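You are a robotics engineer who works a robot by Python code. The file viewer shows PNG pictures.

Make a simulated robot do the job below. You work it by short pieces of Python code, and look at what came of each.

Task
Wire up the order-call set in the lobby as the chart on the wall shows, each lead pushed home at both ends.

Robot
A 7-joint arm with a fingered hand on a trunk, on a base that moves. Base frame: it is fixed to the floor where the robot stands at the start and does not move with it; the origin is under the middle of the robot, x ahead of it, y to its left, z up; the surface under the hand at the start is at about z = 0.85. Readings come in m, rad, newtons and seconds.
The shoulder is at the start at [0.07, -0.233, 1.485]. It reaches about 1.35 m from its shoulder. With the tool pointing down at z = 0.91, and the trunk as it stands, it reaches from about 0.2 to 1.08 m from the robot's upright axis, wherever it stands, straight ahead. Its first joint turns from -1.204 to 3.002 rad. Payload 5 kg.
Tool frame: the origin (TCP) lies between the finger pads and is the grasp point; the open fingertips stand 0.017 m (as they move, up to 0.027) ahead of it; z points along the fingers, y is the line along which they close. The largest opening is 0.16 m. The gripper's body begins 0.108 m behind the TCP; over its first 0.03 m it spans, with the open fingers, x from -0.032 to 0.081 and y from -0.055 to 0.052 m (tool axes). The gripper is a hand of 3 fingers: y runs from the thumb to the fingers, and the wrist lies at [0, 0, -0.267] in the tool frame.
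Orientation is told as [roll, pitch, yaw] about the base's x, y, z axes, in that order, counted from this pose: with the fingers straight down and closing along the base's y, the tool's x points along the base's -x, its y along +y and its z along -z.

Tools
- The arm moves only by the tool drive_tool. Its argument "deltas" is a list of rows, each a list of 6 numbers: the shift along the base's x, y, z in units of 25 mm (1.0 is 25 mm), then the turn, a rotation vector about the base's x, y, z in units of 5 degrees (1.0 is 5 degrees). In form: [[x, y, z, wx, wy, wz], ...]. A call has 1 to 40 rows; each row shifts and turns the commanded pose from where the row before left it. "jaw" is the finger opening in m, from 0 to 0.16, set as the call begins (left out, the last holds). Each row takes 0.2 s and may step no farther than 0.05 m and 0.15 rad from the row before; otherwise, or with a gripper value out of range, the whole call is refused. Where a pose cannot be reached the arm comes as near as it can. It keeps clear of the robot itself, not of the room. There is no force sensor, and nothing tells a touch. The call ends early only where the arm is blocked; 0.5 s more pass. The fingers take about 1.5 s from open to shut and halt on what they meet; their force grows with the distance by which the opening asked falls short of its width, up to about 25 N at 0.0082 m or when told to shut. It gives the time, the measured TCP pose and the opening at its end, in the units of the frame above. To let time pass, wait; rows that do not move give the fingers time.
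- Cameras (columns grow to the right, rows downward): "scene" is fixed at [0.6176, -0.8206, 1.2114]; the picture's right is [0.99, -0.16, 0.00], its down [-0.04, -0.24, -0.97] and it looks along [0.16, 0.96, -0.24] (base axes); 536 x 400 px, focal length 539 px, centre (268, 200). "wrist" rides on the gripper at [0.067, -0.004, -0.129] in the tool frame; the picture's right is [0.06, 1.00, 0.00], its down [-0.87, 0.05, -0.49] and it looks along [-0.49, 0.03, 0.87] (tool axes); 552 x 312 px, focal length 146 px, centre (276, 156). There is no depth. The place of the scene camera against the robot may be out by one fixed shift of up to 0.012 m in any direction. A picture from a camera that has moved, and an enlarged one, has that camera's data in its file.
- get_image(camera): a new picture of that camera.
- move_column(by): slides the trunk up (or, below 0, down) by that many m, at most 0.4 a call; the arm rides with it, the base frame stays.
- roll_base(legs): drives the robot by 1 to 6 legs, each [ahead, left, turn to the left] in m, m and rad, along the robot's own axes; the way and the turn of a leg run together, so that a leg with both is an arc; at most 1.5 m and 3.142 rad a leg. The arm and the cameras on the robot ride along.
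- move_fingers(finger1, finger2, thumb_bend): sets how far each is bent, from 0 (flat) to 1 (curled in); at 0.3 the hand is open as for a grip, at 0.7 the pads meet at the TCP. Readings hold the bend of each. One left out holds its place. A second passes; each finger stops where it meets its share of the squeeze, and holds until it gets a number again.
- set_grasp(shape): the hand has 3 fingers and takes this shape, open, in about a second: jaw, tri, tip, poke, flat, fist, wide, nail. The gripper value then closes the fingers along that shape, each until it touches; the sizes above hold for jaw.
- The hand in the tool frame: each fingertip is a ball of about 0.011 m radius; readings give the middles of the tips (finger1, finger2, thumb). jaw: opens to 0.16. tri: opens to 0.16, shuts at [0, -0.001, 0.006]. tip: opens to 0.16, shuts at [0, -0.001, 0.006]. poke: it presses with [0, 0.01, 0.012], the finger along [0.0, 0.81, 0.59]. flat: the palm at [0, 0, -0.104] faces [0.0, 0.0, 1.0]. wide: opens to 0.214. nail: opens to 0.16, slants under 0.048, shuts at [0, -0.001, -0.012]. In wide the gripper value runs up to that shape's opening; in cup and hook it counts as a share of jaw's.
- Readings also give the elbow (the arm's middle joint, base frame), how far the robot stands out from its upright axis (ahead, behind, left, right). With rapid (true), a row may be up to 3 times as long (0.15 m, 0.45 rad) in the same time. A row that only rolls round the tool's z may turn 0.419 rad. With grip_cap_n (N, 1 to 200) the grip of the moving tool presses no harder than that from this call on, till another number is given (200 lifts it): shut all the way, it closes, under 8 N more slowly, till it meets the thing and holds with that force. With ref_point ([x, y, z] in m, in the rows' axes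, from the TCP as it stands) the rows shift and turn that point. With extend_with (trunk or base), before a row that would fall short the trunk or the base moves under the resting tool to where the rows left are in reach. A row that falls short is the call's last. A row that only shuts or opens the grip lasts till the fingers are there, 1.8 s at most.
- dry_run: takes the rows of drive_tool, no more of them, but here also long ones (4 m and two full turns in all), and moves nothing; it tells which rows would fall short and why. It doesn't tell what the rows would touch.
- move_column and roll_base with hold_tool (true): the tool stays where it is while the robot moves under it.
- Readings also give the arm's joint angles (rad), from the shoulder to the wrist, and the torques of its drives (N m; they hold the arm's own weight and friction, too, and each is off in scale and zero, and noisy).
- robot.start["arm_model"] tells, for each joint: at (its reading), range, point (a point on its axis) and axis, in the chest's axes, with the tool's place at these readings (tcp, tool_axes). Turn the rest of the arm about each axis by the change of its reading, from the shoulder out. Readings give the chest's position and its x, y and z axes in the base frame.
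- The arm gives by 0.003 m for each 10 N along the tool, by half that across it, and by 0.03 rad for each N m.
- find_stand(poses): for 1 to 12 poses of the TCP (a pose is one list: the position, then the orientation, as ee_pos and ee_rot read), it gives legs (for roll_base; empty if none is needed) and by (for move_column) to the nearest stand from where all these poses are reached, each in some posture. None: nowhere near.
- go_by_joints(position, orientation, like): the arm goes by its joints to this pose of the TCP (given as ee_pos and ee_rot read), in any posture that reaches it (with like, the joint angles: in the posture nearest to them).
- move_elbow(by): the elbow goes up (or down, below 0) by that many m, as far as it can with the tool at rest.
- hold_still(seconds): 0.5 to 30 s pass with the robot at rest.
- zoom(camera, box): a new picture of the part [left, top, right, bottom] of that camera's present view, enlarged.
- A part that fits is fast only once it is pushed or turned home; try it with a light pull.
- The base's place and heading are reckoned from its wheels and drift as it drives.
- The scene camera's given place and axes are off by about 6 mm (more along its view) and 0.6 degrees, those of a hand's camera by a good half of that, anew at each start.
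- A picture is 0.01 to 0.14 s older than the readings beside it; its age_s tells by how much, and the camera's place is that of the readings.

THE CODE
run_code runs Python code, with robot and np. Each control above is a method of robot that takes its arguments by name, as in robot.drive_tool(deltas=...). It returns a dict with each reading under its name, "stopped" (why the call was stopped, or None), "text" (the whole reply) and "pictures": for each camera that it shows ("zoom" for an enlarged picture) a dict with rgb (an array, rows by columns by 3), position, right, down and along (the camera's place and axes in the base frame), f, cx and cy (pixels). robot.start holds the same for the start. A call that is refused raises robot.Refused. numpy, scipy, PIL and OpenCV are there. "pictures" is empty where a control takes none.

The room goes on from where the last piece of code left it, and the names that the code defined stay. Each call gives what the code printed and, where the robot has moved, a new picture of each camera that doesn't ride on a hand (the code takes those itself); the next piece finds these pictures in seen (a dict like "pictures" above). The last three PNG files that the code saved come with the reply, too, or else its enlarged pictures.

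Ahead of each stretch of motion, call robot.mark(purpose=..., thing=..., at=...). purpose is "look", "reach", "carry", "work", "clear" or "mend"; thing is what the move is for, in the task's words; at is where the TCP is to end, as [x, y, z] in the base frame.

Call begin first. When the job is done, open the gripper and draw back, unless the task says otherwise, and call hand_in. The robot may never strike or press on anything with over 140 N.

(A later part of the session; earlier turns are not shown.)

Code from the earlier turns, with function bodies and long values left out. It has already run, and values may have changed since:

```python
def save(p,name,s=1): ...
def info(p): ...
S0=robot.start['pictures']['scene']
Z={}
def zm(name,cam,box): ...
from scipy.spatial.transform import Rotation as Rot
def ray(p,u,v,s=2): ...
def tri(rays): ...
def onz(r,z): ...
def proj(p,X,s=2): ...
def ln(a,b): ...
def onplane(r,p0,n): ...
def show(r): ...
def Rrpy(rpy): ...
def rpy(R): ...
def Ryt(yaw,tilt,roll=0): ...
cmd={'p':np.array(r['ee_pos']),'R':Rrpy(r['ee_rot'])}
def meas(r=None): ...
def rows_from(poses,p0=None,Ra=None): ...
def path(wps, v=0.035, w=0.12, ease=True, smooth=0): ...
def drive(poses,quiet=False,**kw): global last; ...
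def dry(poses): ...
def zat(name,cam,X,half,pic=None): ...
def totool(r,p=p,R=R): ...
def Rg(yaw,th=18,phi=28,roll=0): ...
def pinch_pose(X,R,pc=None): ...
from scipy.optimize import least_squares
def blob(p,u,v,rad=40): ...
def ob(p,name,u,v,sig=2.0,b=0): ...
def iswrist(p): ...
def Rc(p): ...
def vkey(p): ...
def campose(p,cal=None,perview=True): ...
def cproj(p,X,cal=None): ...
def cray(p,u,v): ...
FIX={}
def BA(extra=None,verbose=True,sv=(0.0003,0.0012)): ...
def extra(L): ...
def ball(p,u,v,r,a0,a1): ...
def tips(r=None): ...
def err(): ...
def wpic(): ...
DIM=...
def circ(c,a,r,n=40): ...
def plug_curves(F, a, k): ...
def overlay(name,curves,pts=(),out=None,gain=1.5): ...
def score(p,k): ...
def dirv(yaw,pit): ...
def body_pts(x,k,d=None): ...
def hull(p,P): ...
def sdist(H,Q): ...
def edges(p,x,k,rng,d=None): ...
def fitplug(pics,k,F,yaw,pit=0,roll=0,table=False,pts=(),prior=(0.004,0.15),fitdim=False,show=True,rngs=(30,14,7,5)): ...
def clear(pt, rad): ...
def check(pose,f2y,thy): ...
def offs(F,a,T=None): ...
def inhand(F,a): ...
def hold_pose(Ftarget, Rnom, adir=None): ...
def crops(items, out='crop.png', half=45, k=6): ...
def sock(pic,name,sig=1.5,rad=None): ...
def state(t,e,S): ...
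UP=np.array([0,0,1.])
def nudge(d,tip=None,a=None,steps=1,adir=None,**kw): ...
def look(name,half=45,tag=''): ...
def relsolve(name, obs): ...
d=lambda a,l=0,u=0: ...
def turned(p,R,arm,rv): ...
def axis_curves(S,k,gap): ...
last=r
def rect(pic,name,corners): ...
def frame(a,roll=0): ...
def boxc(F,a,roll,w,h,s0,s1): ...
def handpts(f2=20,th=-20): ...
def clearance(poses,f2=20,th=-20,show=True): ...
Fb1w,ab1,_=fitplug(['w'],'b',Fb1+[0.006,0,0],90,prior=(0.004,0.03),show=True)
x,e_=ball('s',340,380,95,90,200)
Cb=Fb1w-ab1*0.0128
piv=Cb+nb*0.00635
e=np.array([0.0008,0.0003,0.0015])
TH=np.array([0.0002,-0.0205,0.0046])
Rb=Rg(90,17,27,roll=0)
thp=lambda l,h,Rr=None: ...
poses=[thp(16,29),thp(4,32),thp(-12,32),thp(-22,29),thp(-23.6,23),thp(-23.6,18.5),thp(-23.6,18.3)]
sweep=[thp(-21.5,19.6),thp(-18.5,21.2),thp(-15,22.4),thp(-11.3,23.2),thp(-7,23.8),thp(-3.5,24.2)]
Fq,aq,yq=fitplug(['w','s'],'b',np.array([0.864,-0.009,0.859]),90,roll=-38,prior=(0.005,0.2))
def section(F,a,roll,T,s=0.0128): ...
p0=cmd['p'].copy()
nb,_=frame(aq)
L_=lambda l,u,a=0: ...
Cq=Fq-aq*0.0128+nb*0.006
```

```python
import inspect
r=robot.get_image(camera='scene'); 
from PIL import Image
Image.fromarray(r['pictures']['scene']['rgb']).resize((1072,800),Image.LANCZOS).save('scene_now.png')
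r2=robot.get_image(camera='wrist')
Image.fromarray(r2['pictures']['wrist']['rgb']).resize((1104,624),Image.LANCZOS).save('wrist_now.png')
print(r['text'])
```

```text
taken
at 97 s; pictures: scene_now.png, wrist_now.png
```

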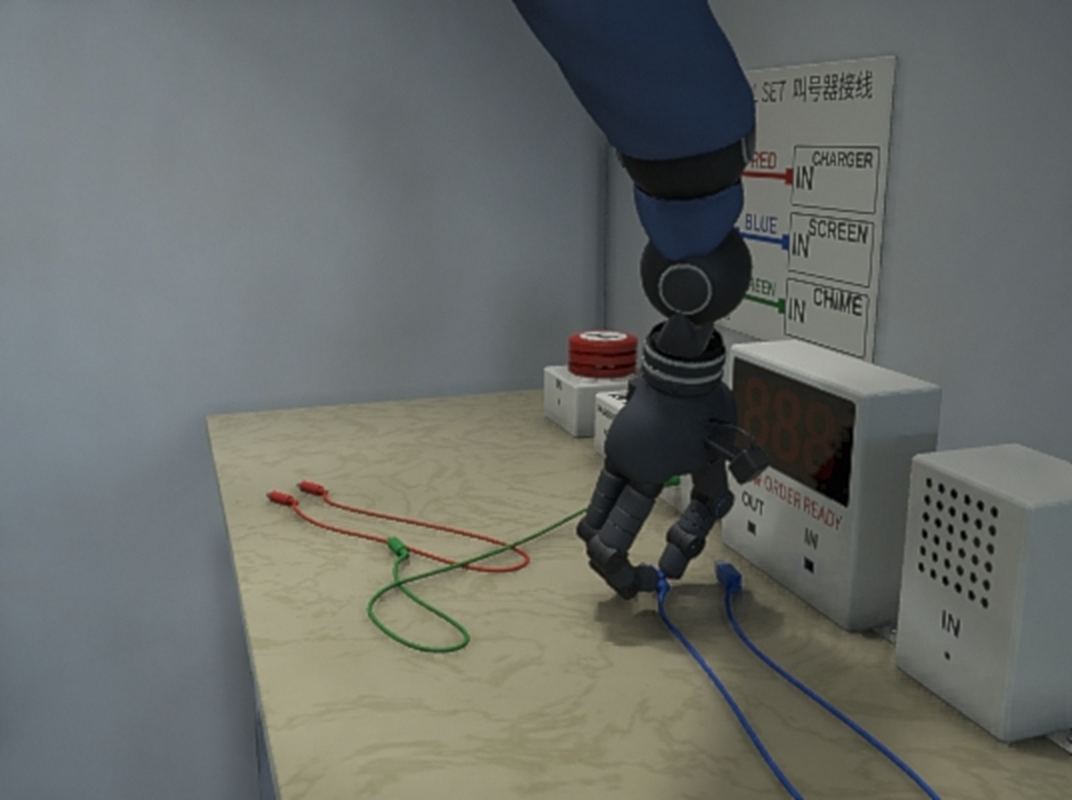

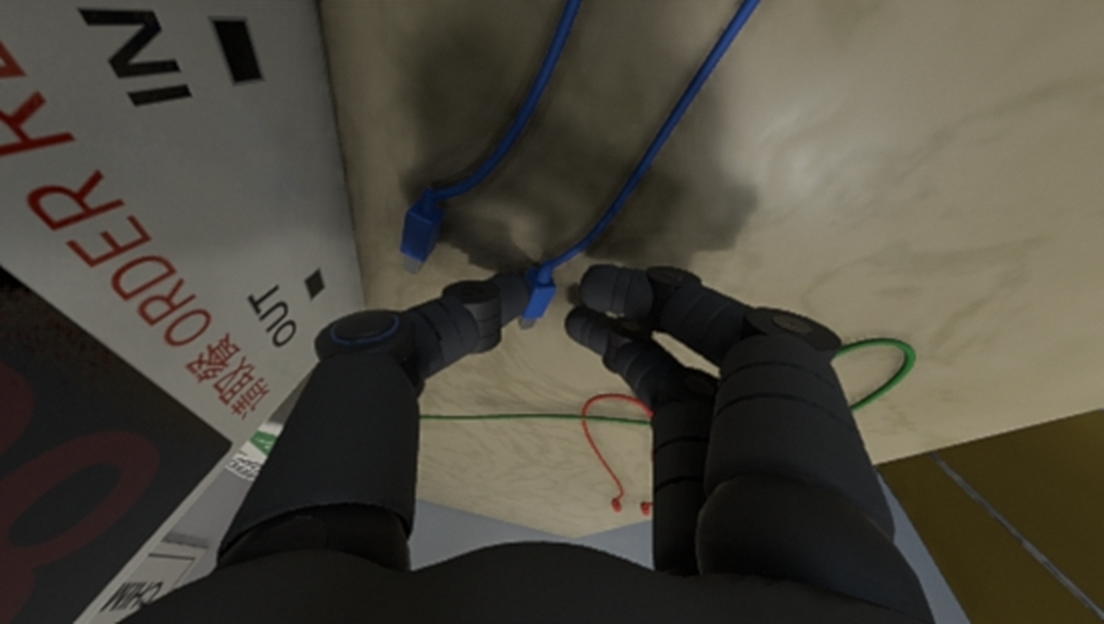

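```python
W=wpic()
zat('wA','wrist',np.array([0.852,-0.021,0.858]),30,W)
zat('wB','wrist',np.array([0.9128,-0.02,0.858]),30,W)
zat('sA','scene',np.array([0.88,-0.021,0.858]),45,S0)
show(last)
print(DIM)
```

```text
stopped None; clock 96.8; ee_pos [0.8448, -0.033, 0.8747]; ee_rot [-0.138, -0.27, 2.064]; finger_gap 0.0341; shape fingers; bend [0.69, 0.65, 0.66]; fingertips [[0.0148, 0.0235, -0.0122], [-0.0147, 0.0208, 0.0057], [-0.0002, -0.0205, 0.0055]]; joint angles [1.539, 0.384, -2.124, 1.412, -0.744, 0.199, -0.96]; joint torques [59.48, 1.72, 16.57, -2.13, 1.2, 0.3, 0.11]; elbow [0.6018, -0.4115, 1.451]; trunk travel left (down, up) [-0.875, 0.065]; 
{'g': {'pin': 0.014, 'pr': 0.00175, 'L': 0.026, 'r': 0.006, 'boot': 0.0098}, 'r': {'pin': 0.0095, 'pr': 0.00275, 'L': 0.026, 'r': 0.0056, 'boot': 0.009}, 'b': {'pin': 0.013, 'L': 0.0255, 'w': 0.0127, 'h': 0.0147, 'boot': 0.01}}
at 97 s; pictures: wA.png, wB.png, sA.png
```

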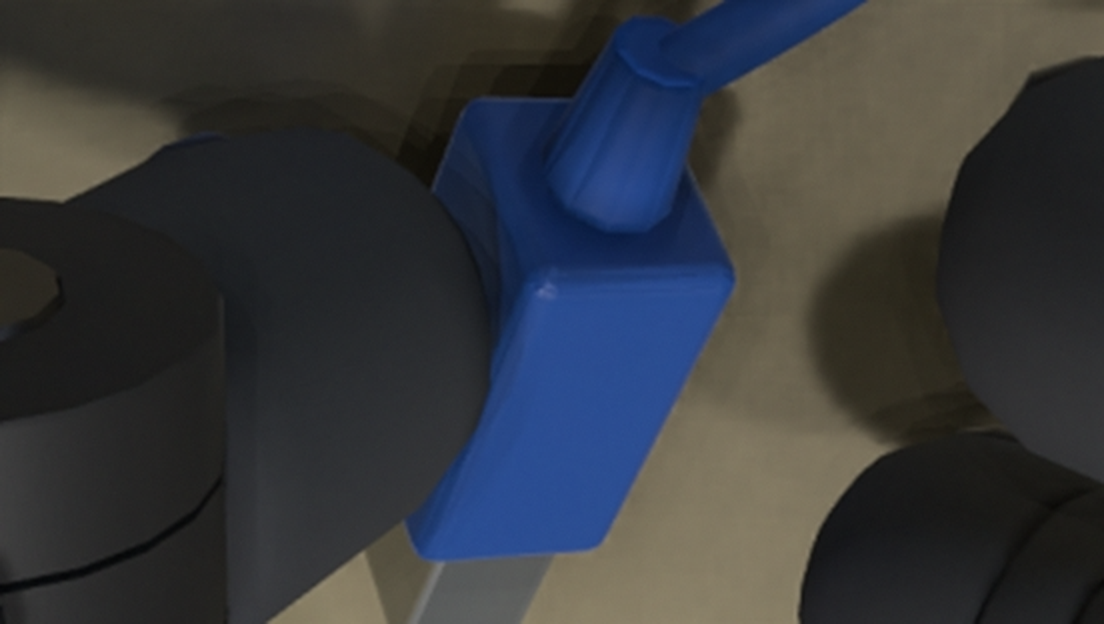

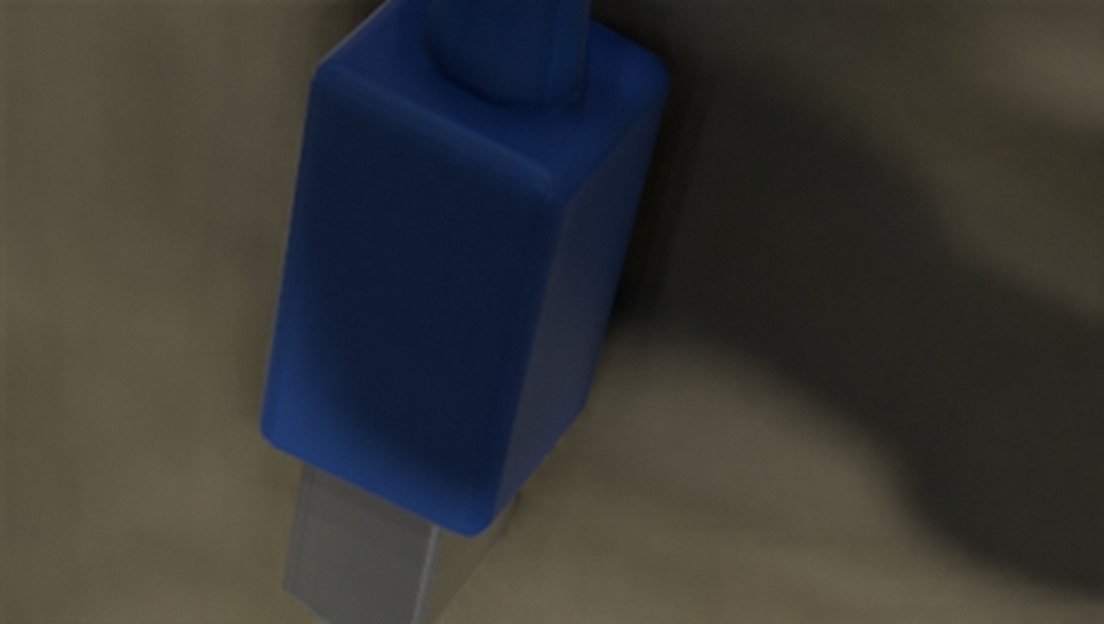

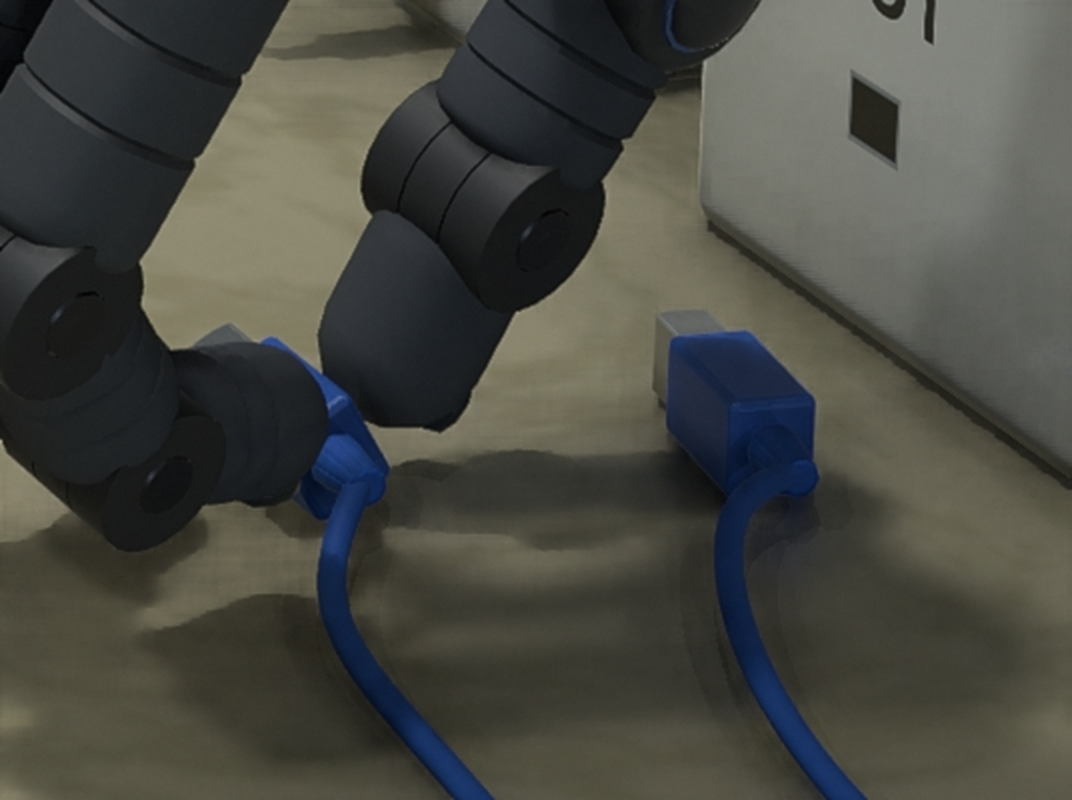

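```python
T=tips(); print(T)
```

```text
[[ 0.8307 -0.0595  0.8793]
 [ 0.8196 -0.0279  0.8704]
 [ 0.8629 -0.0222  0.8722]]
at 97 s; pictures: none, as the robot has not moved
```

```python
def cornerfit(obs_,F,yaw,pit,roll,k='b'):
    d_=DIM['b']
    def pts(x,s,i,j,ins=0.0003):
        a=dirv(x[3],x[4]); n,u=frame(a,x[5]); return x[:3]-a*s+n*i*(d_['w']/2-ins)+u*j*(d_['h']/2-ins)
    def res(x):
        o=[]
        for nm,s,i,j,u,v in obs_:
            o+=list(cproj(Z[nm],pts(x,s,i,j,0.0003) if i else x[:3]-dirv(x[3],x[4])*s)-[u,v])
        return np.array(o)
    s=least_squares(res,np.r_[F,np.radians([yaw,pit,roll])],x_scale=[1e-3]*3+[0.02]*3); x=s.x
    print(x[:3],np.degrees(x[3:]),np.round(s.fun,0)); return x
L=0.0255
x=cornerfit([('wA',L,-1,1,545,275),('wA',L,1,1,735,275),('wA',L,-1,-1,472,100),('wA',0,-1,1,415,555),('wA',0,1,1,603,545),('sA',L,-1,1,343,398),('sA',L,1,-1,320,517),('sA',0,-1,1,270,338),('sA',L,-1,-1,388,467)],[0.85,-0.008,0.859],95,0,-35)
a=dirv(x[3],x[4]); section(x[:3],a,x[5],T)
for n in('wA','sA'): overlay(n,boxc(x[:3],a,x[5],0.0127,0.0147,0,-L)+boxc(x[:3],a,x[5],0.008,0.012,0,0.013),[(T[1],0.0105),(T[2],0.0116)])
xb1=x.copy()
```

```text
[ 0.8474 -0.0081  0.8582] [ 99.6868  -2.222  -29.7   ] [-2.  7.  5.  3. -1. -5.  5.  5. -4.  2.  6.  1.  5. 10.  2.  0.  6.  9.]
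corners (left of centre, height) [[1.9, -0.7], [9.2, 12.1], [-1.9, 18.4], [-9.2, 5.6]] thumb [-12.9, 22.4] f2 [30.8, 20.6] behind front [15.3 17.1]
at 97 s; pictures: wA_o.png, sA_o.png
```

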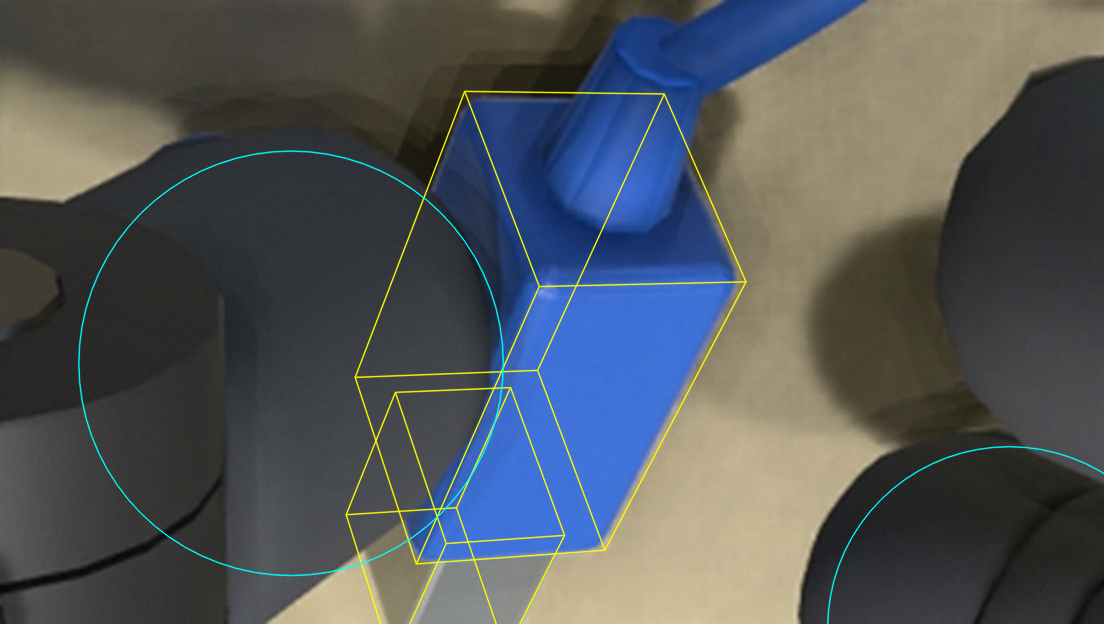

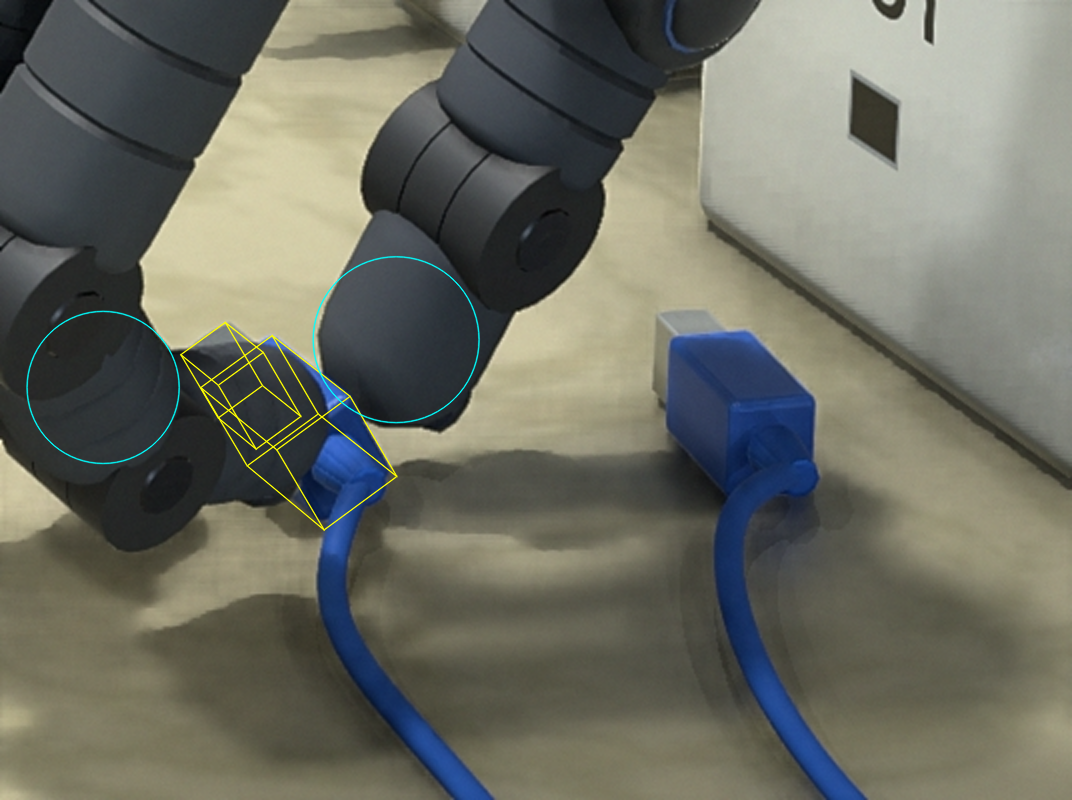

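```python
F=xb1[:3]; a=dirv(xb1[3],0); n0,_=frame(a); C=F-a*0.0128; C[2]=0.8498
def f2pose(left,h,back,R,f2y,e=np.array([0,0,0.0015])):
    X=C+n0*left/1000+UP*h/1000-a*(back-12.8)/1000
    return (X-R@np.array([-0.0147,f2y/1000,0.0057])-e,R)
print(err())
for ro in(0,-8):
    R=Rg(92,17,27,ro)
    ps=[f2pose(13.5,15.5,16,R,15.7,0),f2pose(-4,19.5,16,R,15.7,0)]
    for q in ps:
        clearance([q],15.7,-20.5); print(check(q,15.7,-20.5)); th_=q[0]+q[1]@np.array([0,-0.0205,0.0055]); print('thumb',(th_-C)@n0*1000,(th_[2]-0.8498)*1000)
```

```text
[-0.0005 -0.0005  0.0023]
{'screen': (25.3, 'th2', 0), 'top': (4.6, 'f2a', 0)}
{'f1': 12.6, 'f1nA': 12.7, 'f1nB': 9.6, 'f2': 4.4, 'f2nA': -0.4, 'f2nB': 2.7, 'th': 5.7, 'thnA': 3.5, 'thnB': 6.6}
thumb -25.49727275860391 16.666805977562205
{'screen': (7.8, 'th2', 0), 'top': (8.6, 'f2a', 0)}
{'f1': 16.6, 'f1nA': 16.7, 'f1nB': 13.6, 'f2': 8.4, 'f2nA': 3.6, 'f2nB': 6.7, 'th': 9.7, 'thnA': 7.5, 'thnB': 10.6}
thumb -42.997272758603884 20.66680597756221
{'screen': (34.6, 'th2', 0), 'top': (4.6, 'f2a', 0)}
{'f1': 13.4, 'f1nA': 13.9, 'f1nB': 11.6, 'f2': 4.4, 'f2nA': 0.1, 'f2nB': 2.4, 'th': 11.1, 'thnA': 10.3, 'thnB': 12.6}
thumb -24.96090267114437 22.073194609407043
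{'screen': (17.1, 'th2', 0), 'top': (8.6, 'f2a', 0)}
{'f1': 17.4, 'f1nA': 17.9, 'f1nB': 15.6, 'f2': 8.4, 'f2nA': 4.1, 'f2nB': 6.4, 'th': 15.1, 'thnA': 14.3, 'thnB': 16.6}
thumb -42.460902671144346 26.073194609407047
at 97 s; pictures: none, as the robot has not moved
```

```python
TH=lambda thy:np.array([0,thy/1000,0.0055])
def thpose(left,h,back,R,thy=-20.5,e=np.array([0,0,0.002])):
    X=C+n0*left/1000+UP*h/1000-a*(back-12.8)/1000
    return (X-R@TH(thy)-e,R)
R=Rg(92,17,27,-8)
q=thpose(-12,29,15,R)
robot.mark(purpose='reach',thing='blue lead plug',at=q[0].tolist())
drive(path([q],v=0.004,w=0.04),quiet=True)
T=tips(); print(T)
W=wpic()
zat('wA','wrist',C+UP*0.008,36,W); zat('sA','scene',C+UP*0.012+np.array([0.012,0,0]),36,S0)
```

```text
err mm [1.1 0.4 1.8] deg [-0.1   0.17 -0.18]
[[ 0.8309 -0.0584  0.8814]
 [ 0.8203 -0.0272  0.8708]
 [ 0.8628 -0.0203  0.8786]]
at 98 s; pictures: scene, wA.png, sA.png
```

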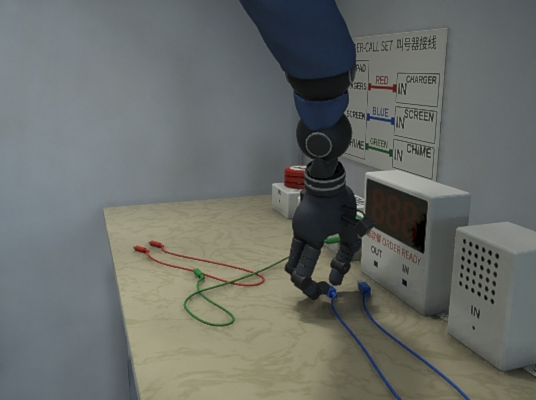

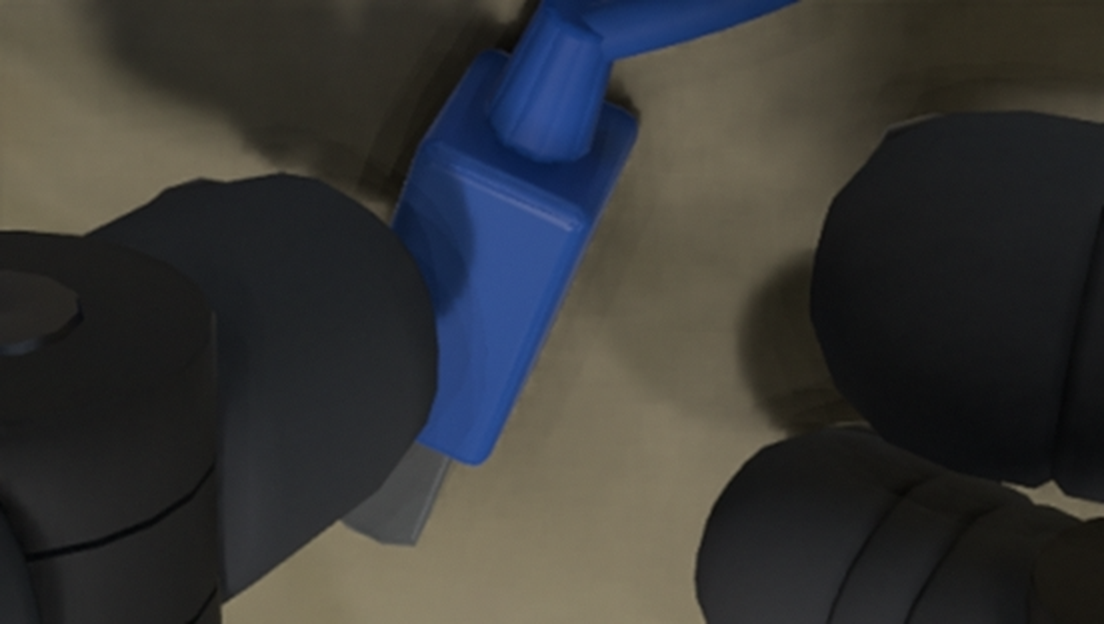

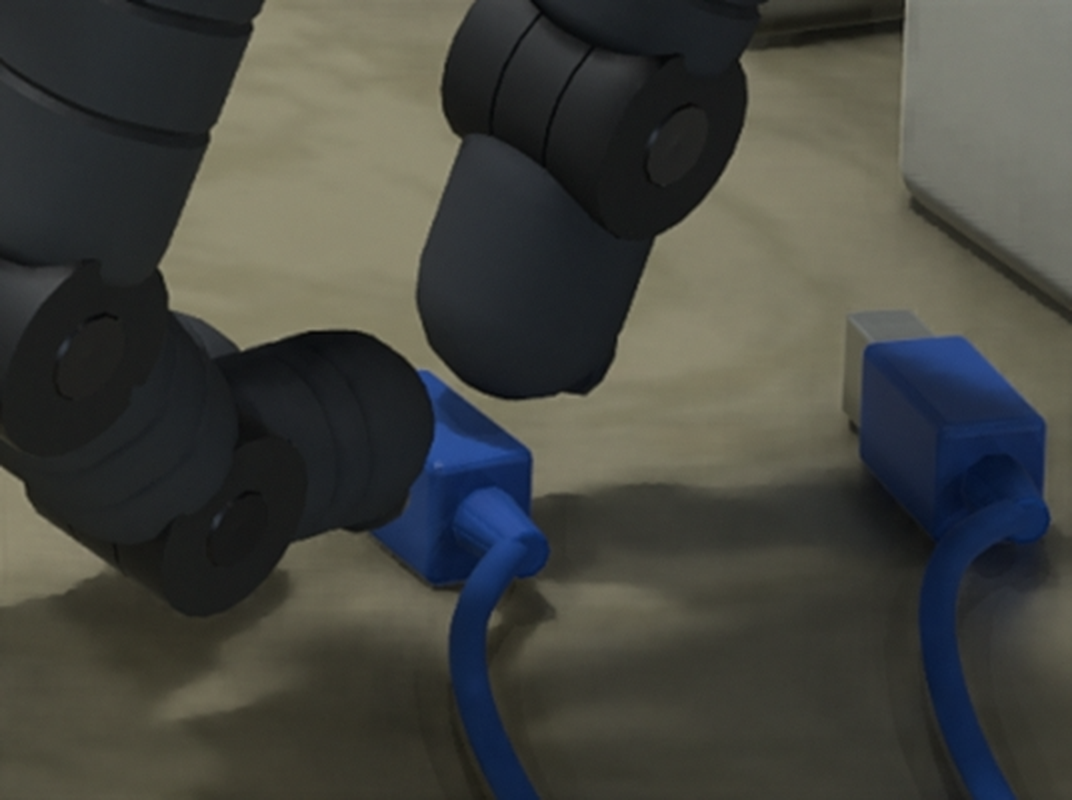

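```python
x=cornerfit([('wA',L,-1,1,432,143),('wA',L,1,1,578,225),('wA',L,-1,-1,490,50),('wA',L,1,-1,637,120),('wA',0,1,1,482,462),('sA',L,-1,1,529,453),('sA',L,1,-1,433,582),('sA',L,1,1,436,466),('sA',0,-1,1,427,372)],[0.85,-0.008,0.859],100,0,0)
a=dirv(x[3],x[4]); section(x[:3],a,x[5],T)
for n in('wA','sA'): overlay(n,boxc(x[:3],a,x[5],0.0127,0.0147,0,-L)+boxc(x[:3],a,x[5],0.008,0.012,0,0.013),[(T[1],0.0105),(T[2],0.0116)])
xb1=x.copy()
```

```text
[ 0.8505 -0.0085  0.856 ] [102.2256  -1.3704   0.5917] [-8.  6.  7.  1.  1. -4.  5. -1. -4.  8.  6.  0.  2.  6.  2.  2.  0.  3.]
corners (left of centre, height) [[6.4, -0.7], [6.3, 14.0], [-6.4, 13.8], [-6.3, -0.9]] thumb [-9.5, 28.8] f2 [33.5, 21.0] behind front [12.3 14.8]
at 98 s; pictures: wA_o.png, sA_o.png
```

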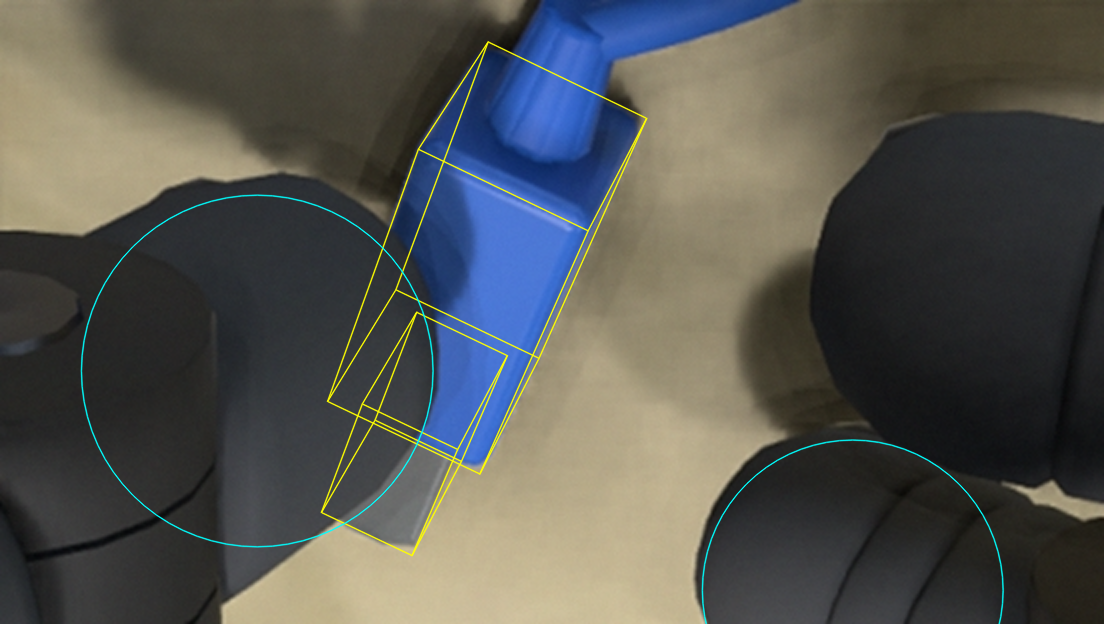

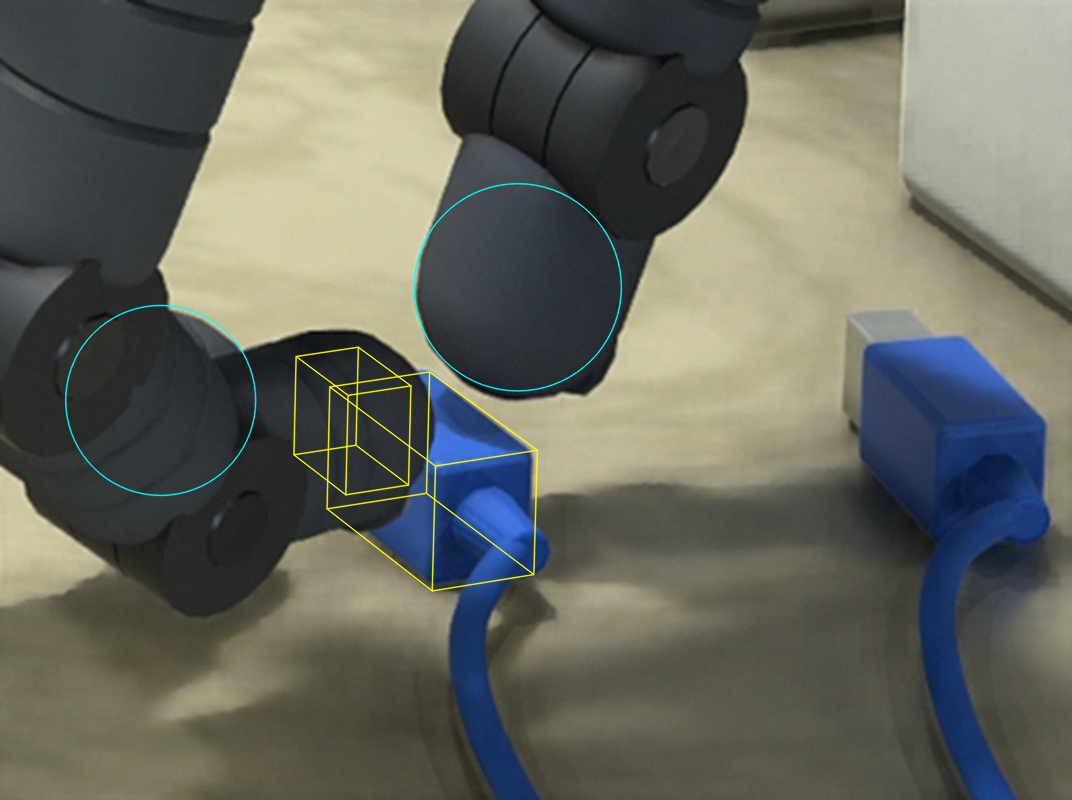

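```python
F=xb1[:3]; a=dirv(xb1[3],0); n0,_=frame(a); C=F-a*0.0128; C[2]=0.8498
e=np.array([0.0005,0,0.0018])
R=cmd['R']
q1=thpose(-4.5,27.5,13,R,e=e); q2=thpose(-4.3,24.0,13,R,e=e); q3=thpose(-18,24.3,13,R,e=e)
robot.mark(purpose='work',thing='blue lead plug: roll it flat',at=q3[0].tolist())
drive(path([q1,q2],v=0.003)+[q2],quiet=True); print(last['fingertips'],last['joint torques'])
drive(path([q3],v=0.003),quiet=True); print(last['fingertips'],last['joint torques'])
T=tips(); print(T)
W=wpic()
zat('wA','wrist',C+UP*0.008-n0*0.008,36,W); zat('sA','scene',C+UP*0.012+np.array([0.012,0,0]),36,S0)
```

```text
err mm [ 0.2 -0.6  2.9] deg [ 0.03  0.05 -0.1 ]
[[0.0148, 0.0235, -0.0122], [-0.0147, 0.0208, 0.0057], [-0.0002, -0.0205, 0.0055]] [55.11, -0.14, 12.85, -1.26, 1.14, 0.3, 0.06]
err mm [-0.7 -1.3  2.5] deg [-0.03  0.15 -0.08]
[[0.0148, 0.0235, -0.0122], [-0.0147, 0.0208, 0.0057], [-0.0001, -0.0192, 0.0042]] [58.54, 0.35, 16.53, -1.42, 1.86, -0.19, 0.13]
[[ 0.8378 -0.0567  0.8775]
 [ 0.8271 -0.0255  0.867 ]
 [ 0.8684 -0.0196  0.8757]]
at 101 s; pictures: scene, wA.png, sA.png
```

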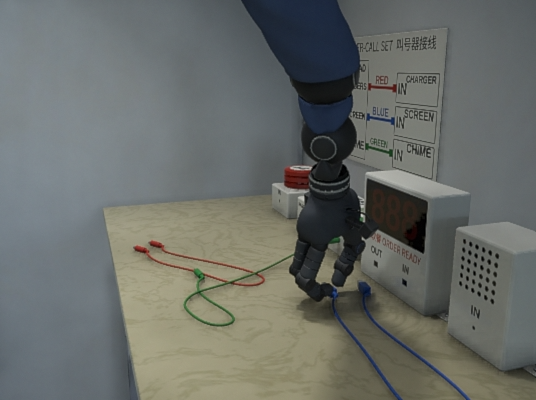

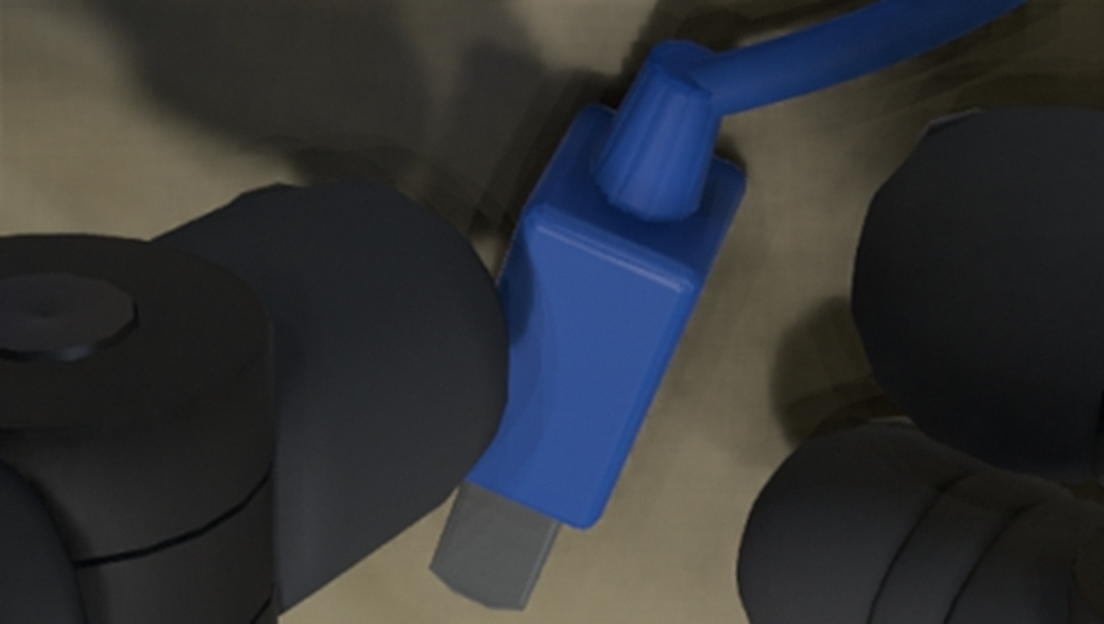

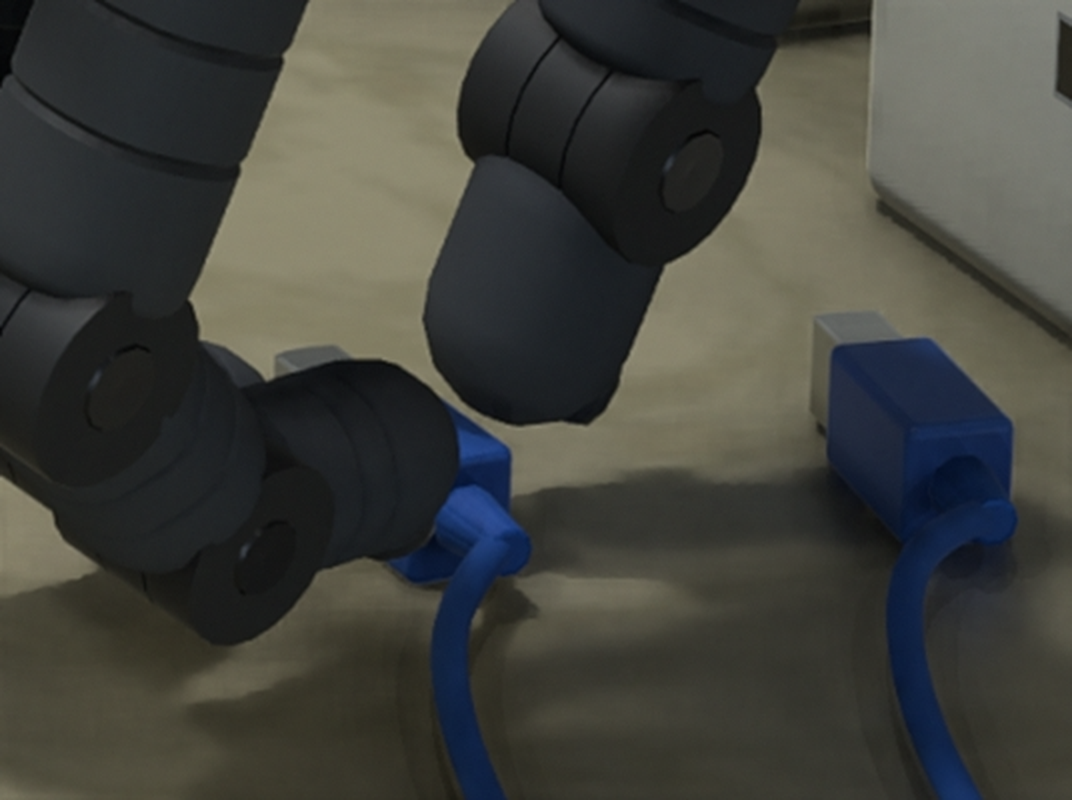

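```python
x=cornerfit([('wA',L,-1,1,532,210),('wA',L,1,1,692,287),('wA',L,-1,-1,592,104),('wA',L,1,-1,744,174),('wA',0,1,1,592,527),('sA',L,-1,1,508,451),('sA',L,1,-1,412,581)],[0.85,-0.008,0.859],100,0,0)
a=dirv(x[3],x[4]); section(x[:3],a,x[5],T); xb1=x.copy()
F=xb1[:3]; a=dirv(xb1[3],0); n0,_=frame(a); C=F-a*0.0128; C[2]=0.8498
def arc(g,rad=26.5,ro=-8): return f2pose(-6.35+rad*np.cos(np.radians(g)),rad*np.sin(np.radians(g)),15,Rg(92,17,27,ro),20.8,e)
e=np.array([0,-0.0005,0.002])
for g in(37,58,88): 
    q=arc(g); q=(q[0]+e,q[1]); clearance([q],20.8,-20); print(check(q,20.8,-20))
```

```text
[ 0.8525 -0.007   0.8544] [103.7482  -2.418    0.4376] [-4.  7.  3.  5.  1. -0.  6.  0. -3.  6. 11.  5. 10. 12.]
corners (left of centre, height) [[6.4, -2.2], [6.3, 12.5], [-6.4, 12.4], [-6.3, -2.3]] thumb [-12.4, 25.9] f2 [29.1, 17.2] behind front [12.4 16.9]
{'screen': (25.1, 'th2', 0), 'top': (5.0, 'f2a', 0)}
{'f1': 15.2, 'f1nA': 15.7, 'f1nB': 13.3, 'f2': 4.8, 'f2nA': 0.5, 'f2nB': 2.9, 'th': 12.7, 'thnA': 11.9, 'thnB': 14.2}
{'screen': (18.0, 'th2', 0), 'top': (11.5, 'f2a', 0)}
{'f1': 21.7, 'f1nA': 22.2, 'f1nB': 19.9, 'f2': 11.4, 'f2nA': 7.1, 'f2nB': 9.4, 'th': 19.3, 'thnA': 18.4, 'thnB': 20.8}
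{'screen': (5.0, 'th2', 0), 'top': (15.6, 'f2a', 0)}
{'f1': 25.7, 'f1nA': 26.2, 'f1nB': 23.9, 'f2': 15.4, 'f2nA': 11.1, 'f2nB': 13.4, 'th': 23.3, 'thnA': 22.4, 'thnB': 24.8}
at 101 s; pictures: none, as the robot has not moved
```

```python
C=C-n0*0.0+np.array([-0.0008,0,0])
w=[arc(37,28.5),arc(37),arc(45,26.5,-9),arc(53,26.5,-10),arc(61,26.5,-11)]
w[0]=f2pose(17.5,16.2,15,cmd['R'],20.8,e)
robot.mark(purpose='work',thing='blue lead plug: tip it flat',at=arc(88)[0].tolist())
drive(path(w,v=0.003,w=0.03),quiet=True); print(last['fingertips'])
T=tips(); print(T)
W=wpic()
zat('wA','wrist',C+UP*0.008-n0*0.008,36,W); zat('sA','scene',C+UP*0.012+np.array([0.012,0,0]),36,S0)
```

```text
err mm [-0.6 -1.2  1.7] deg [-0.16  0.27 -0.13]
[[0.0148, 0.0235, -0.0122], [-0.0147, 0.0208, 0.0057], [-0.0008, -0.0187, 0.0049]]
[[ 0.8584 -0.0549  0.8838]
 [ 0.8483 -0.0237  0.8728]
 [ 0.8884 -0.0173  0.8828]]
at 104 s; pictures: scene, wA.png, sA.png
```

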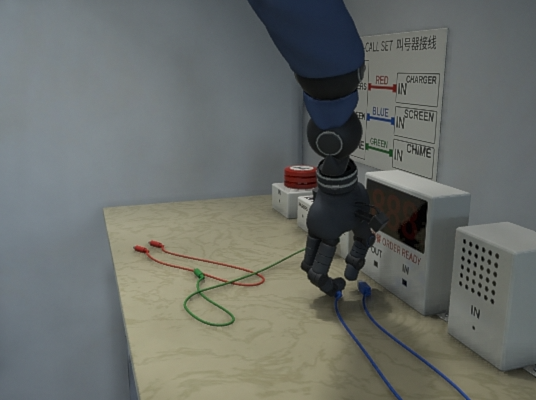

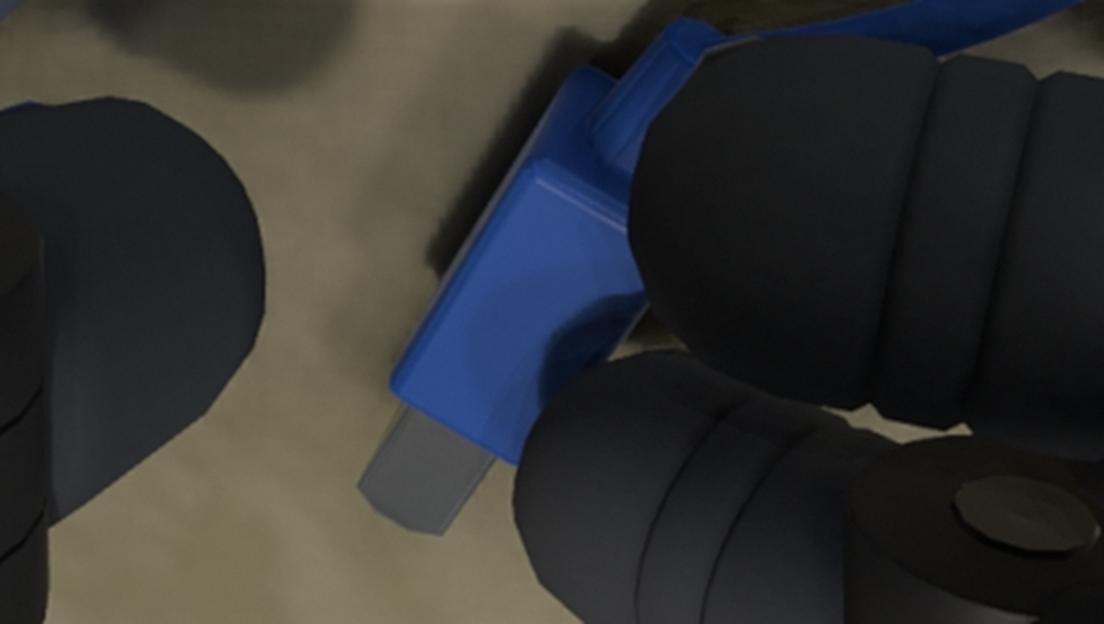

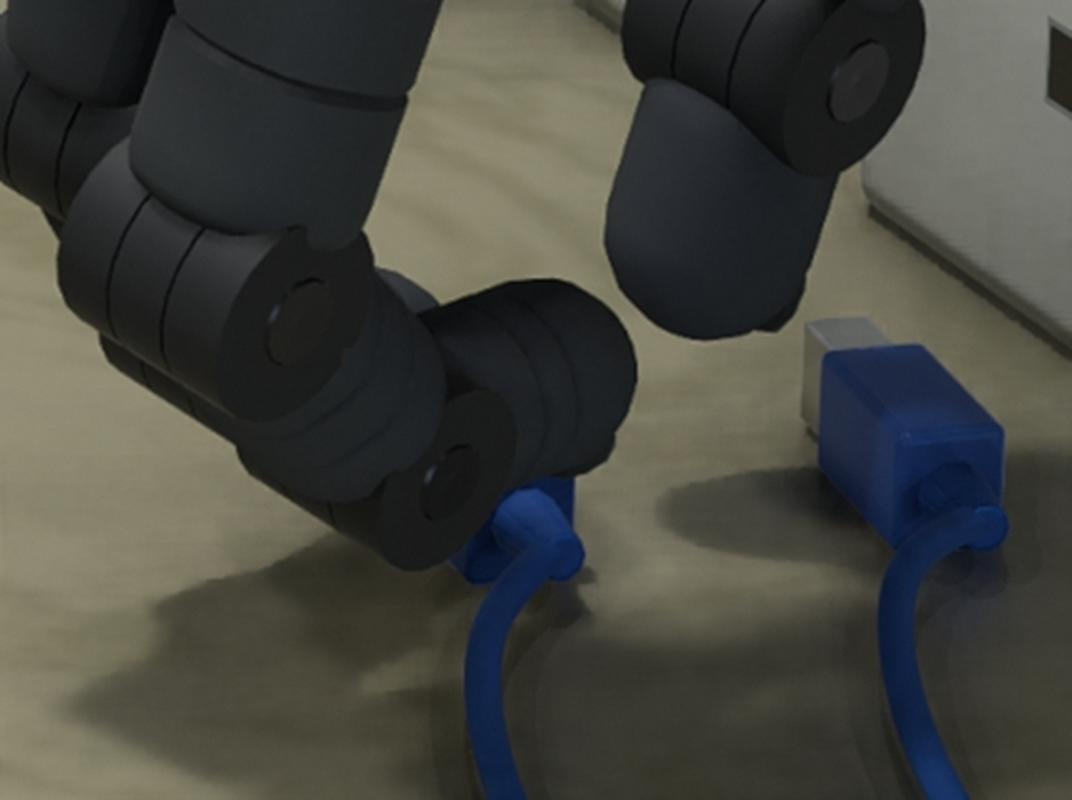

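```python
x=cornerfit([('wA',L,-1,1,535,162),('wA',L,-1,-1,580,68),('wA',0,-1,1,392,390),('wA',0,1,1,520,464),('sA',L,1,-1,470,581),('sA',L,-1,-1,572,566),('sA',L+0.01,0,0,563,555)],[0.86,-0.008,0.857],105,0,0)
a=dirv(x[3],x[4]); section(x[:3],a,x[5],T); xb1=x.copy()
for n in('wA','sA'): overlay(n,boxc(x[:3],a,x[5],0.0127,0.0147,0,-L)+boxc(x[:3],a,x[5],0.008,0.012,0,0.013),[(T[1],0.0105),(T[2],0.0116)])
def rollgrip(Pv,yaw,beta,xi=72,th=17,back=0.0,pre=0.0,h2=15.3):
    # pose of the hand for finger2 on the left face and the thumb on the right top edge, plug tipped by beta about the pivot Pv
    a=dirv(np.radians(yaw),0); n,_=frame(a); f2=np.array([-23.2,h2]); t=np.array([11.6*np.cos(np.radians(xi)),14.7+11.6*np.sin(np.radians(xi))])
    s=np.linalg.norm(t-f2); io=np.degrees(np.arctan2(*(t-f2)[::-1])); dy=np.sqrt(s*s-14.7**2); phi=np.degrees(np.arctan2(14.7,dy))
    R=Rg(yaw,th,phi,-io); f2y=dy/2+0.7; thy=f2y-dy
    X=Pv-n*f2[0]/1000+UP*f2[1]/1000; p=X-R@np.array([-14.7,f2y,5.7])/1000
    dR=Rot.from_rotvec(a*np.radians(beta)).as_matrix()
    return (Pv+dR@(p-Pv),dR@R),f2y,thy,io,phi
Pv=np.array([0.775,-0.02,0.8498])
for b in(0,20,40,50,55):
    q,f2y,thy,io,phi=rollgrip(Pv,95,b); print(b,round(f2y,1),round(thy,1),round(io,1),round(phi,1)); clearance([q],f2y,thy); print(check(q,f2y,thy))
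dry([rollgrip(Pv,95,b)[0] for b in(0,20,40,55)])
```

```text
[ 0.8611 -0.009   0.857 ] [97.3705 -1.7313 -1.9135] [ -3.   1.   2. -13.  -7.   3.   4.   7.  -0.   4.  -2.   3.  -6.  -5.]
corners (left of centre, height) [[6.1, -0.0], [6.6, 14.7], [-6.1, 15.1], [-6.6, 0.4]] thumb [-26.1, 33.0] f2 [14.6, 23.0] behind front [13.4 12.5]
0 13.1 -11.7 21.3 30.8
{'top': (3.8, 'f1a', 0)}
{'f1': 13.8, 'f1nA': 15.3, 'f1nB': 14.7, 'f2': 4.2, 'f2nA': 1.5, 'f2nB': 2.1, 'th': 14.9, 'thnA': 17.1, 'thnB': 17.7}
20 13.1 -11.7 21.3 30.8
{'top': (11.4, 'f2a', 0)}
{'f1': 19.3, 'f1nA': 19.5, 'f1nB': 16.6, 'f2': 11.2, 'f2nA': 6.5, 'f2nB': 9.4, 'th': 12.2, 'thnA': 10.4, 'thnB': 13.2}
40 13.1 -11.7 21.3 30.8
{'top': (5.8, 'th1', 0)}
{'f1': 21.2, 'f1nA': 21.3, 'f1nB': 16.5, 'f2': 15.6, 'f2nA': 10.6, 'f2nB': 15.5, 'th': 6.6, 'thnA': 2.4, 'thnB': 7.2}
50 13.1 -11.7 21.3 30.8
{'screen': (21.5, 'wrist', 0), 'top': (2.2, 'th1', 0)}
{'f1': 20.7, 'f1nA': 21.3, 'f1nB': 15.7, 'f2': 16.6, 'f2nA': 12.3, 'f2nB': 17.8, 'th': 2.9, 'thnA': -1.8, 'thnB': 3.8}
55 13.1 -11.7 21.3 30.8
{'screen': (-1.0, 'wrist', 0), 'top': (0.2, 'th1', 0)}
{'f1': 20.1, 'f1nA': 21.0, 'f1nB': 15.1, 'f2': 16.8, 'f2nA': 12.9, 'f2nB': 18.8, 'th': 0.9, 'thnA': -3.9, 'thnB': 2.0}
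every row is in reach
fingertips at the last pose, as now bent (base frame): [[0.787, -0.054, 0.883], [0.769, -0.024, 0.882], [0.804, -0.014, 0.861]]
at 104 s; pictures: scene, wA_o.png, sA_o.png
```

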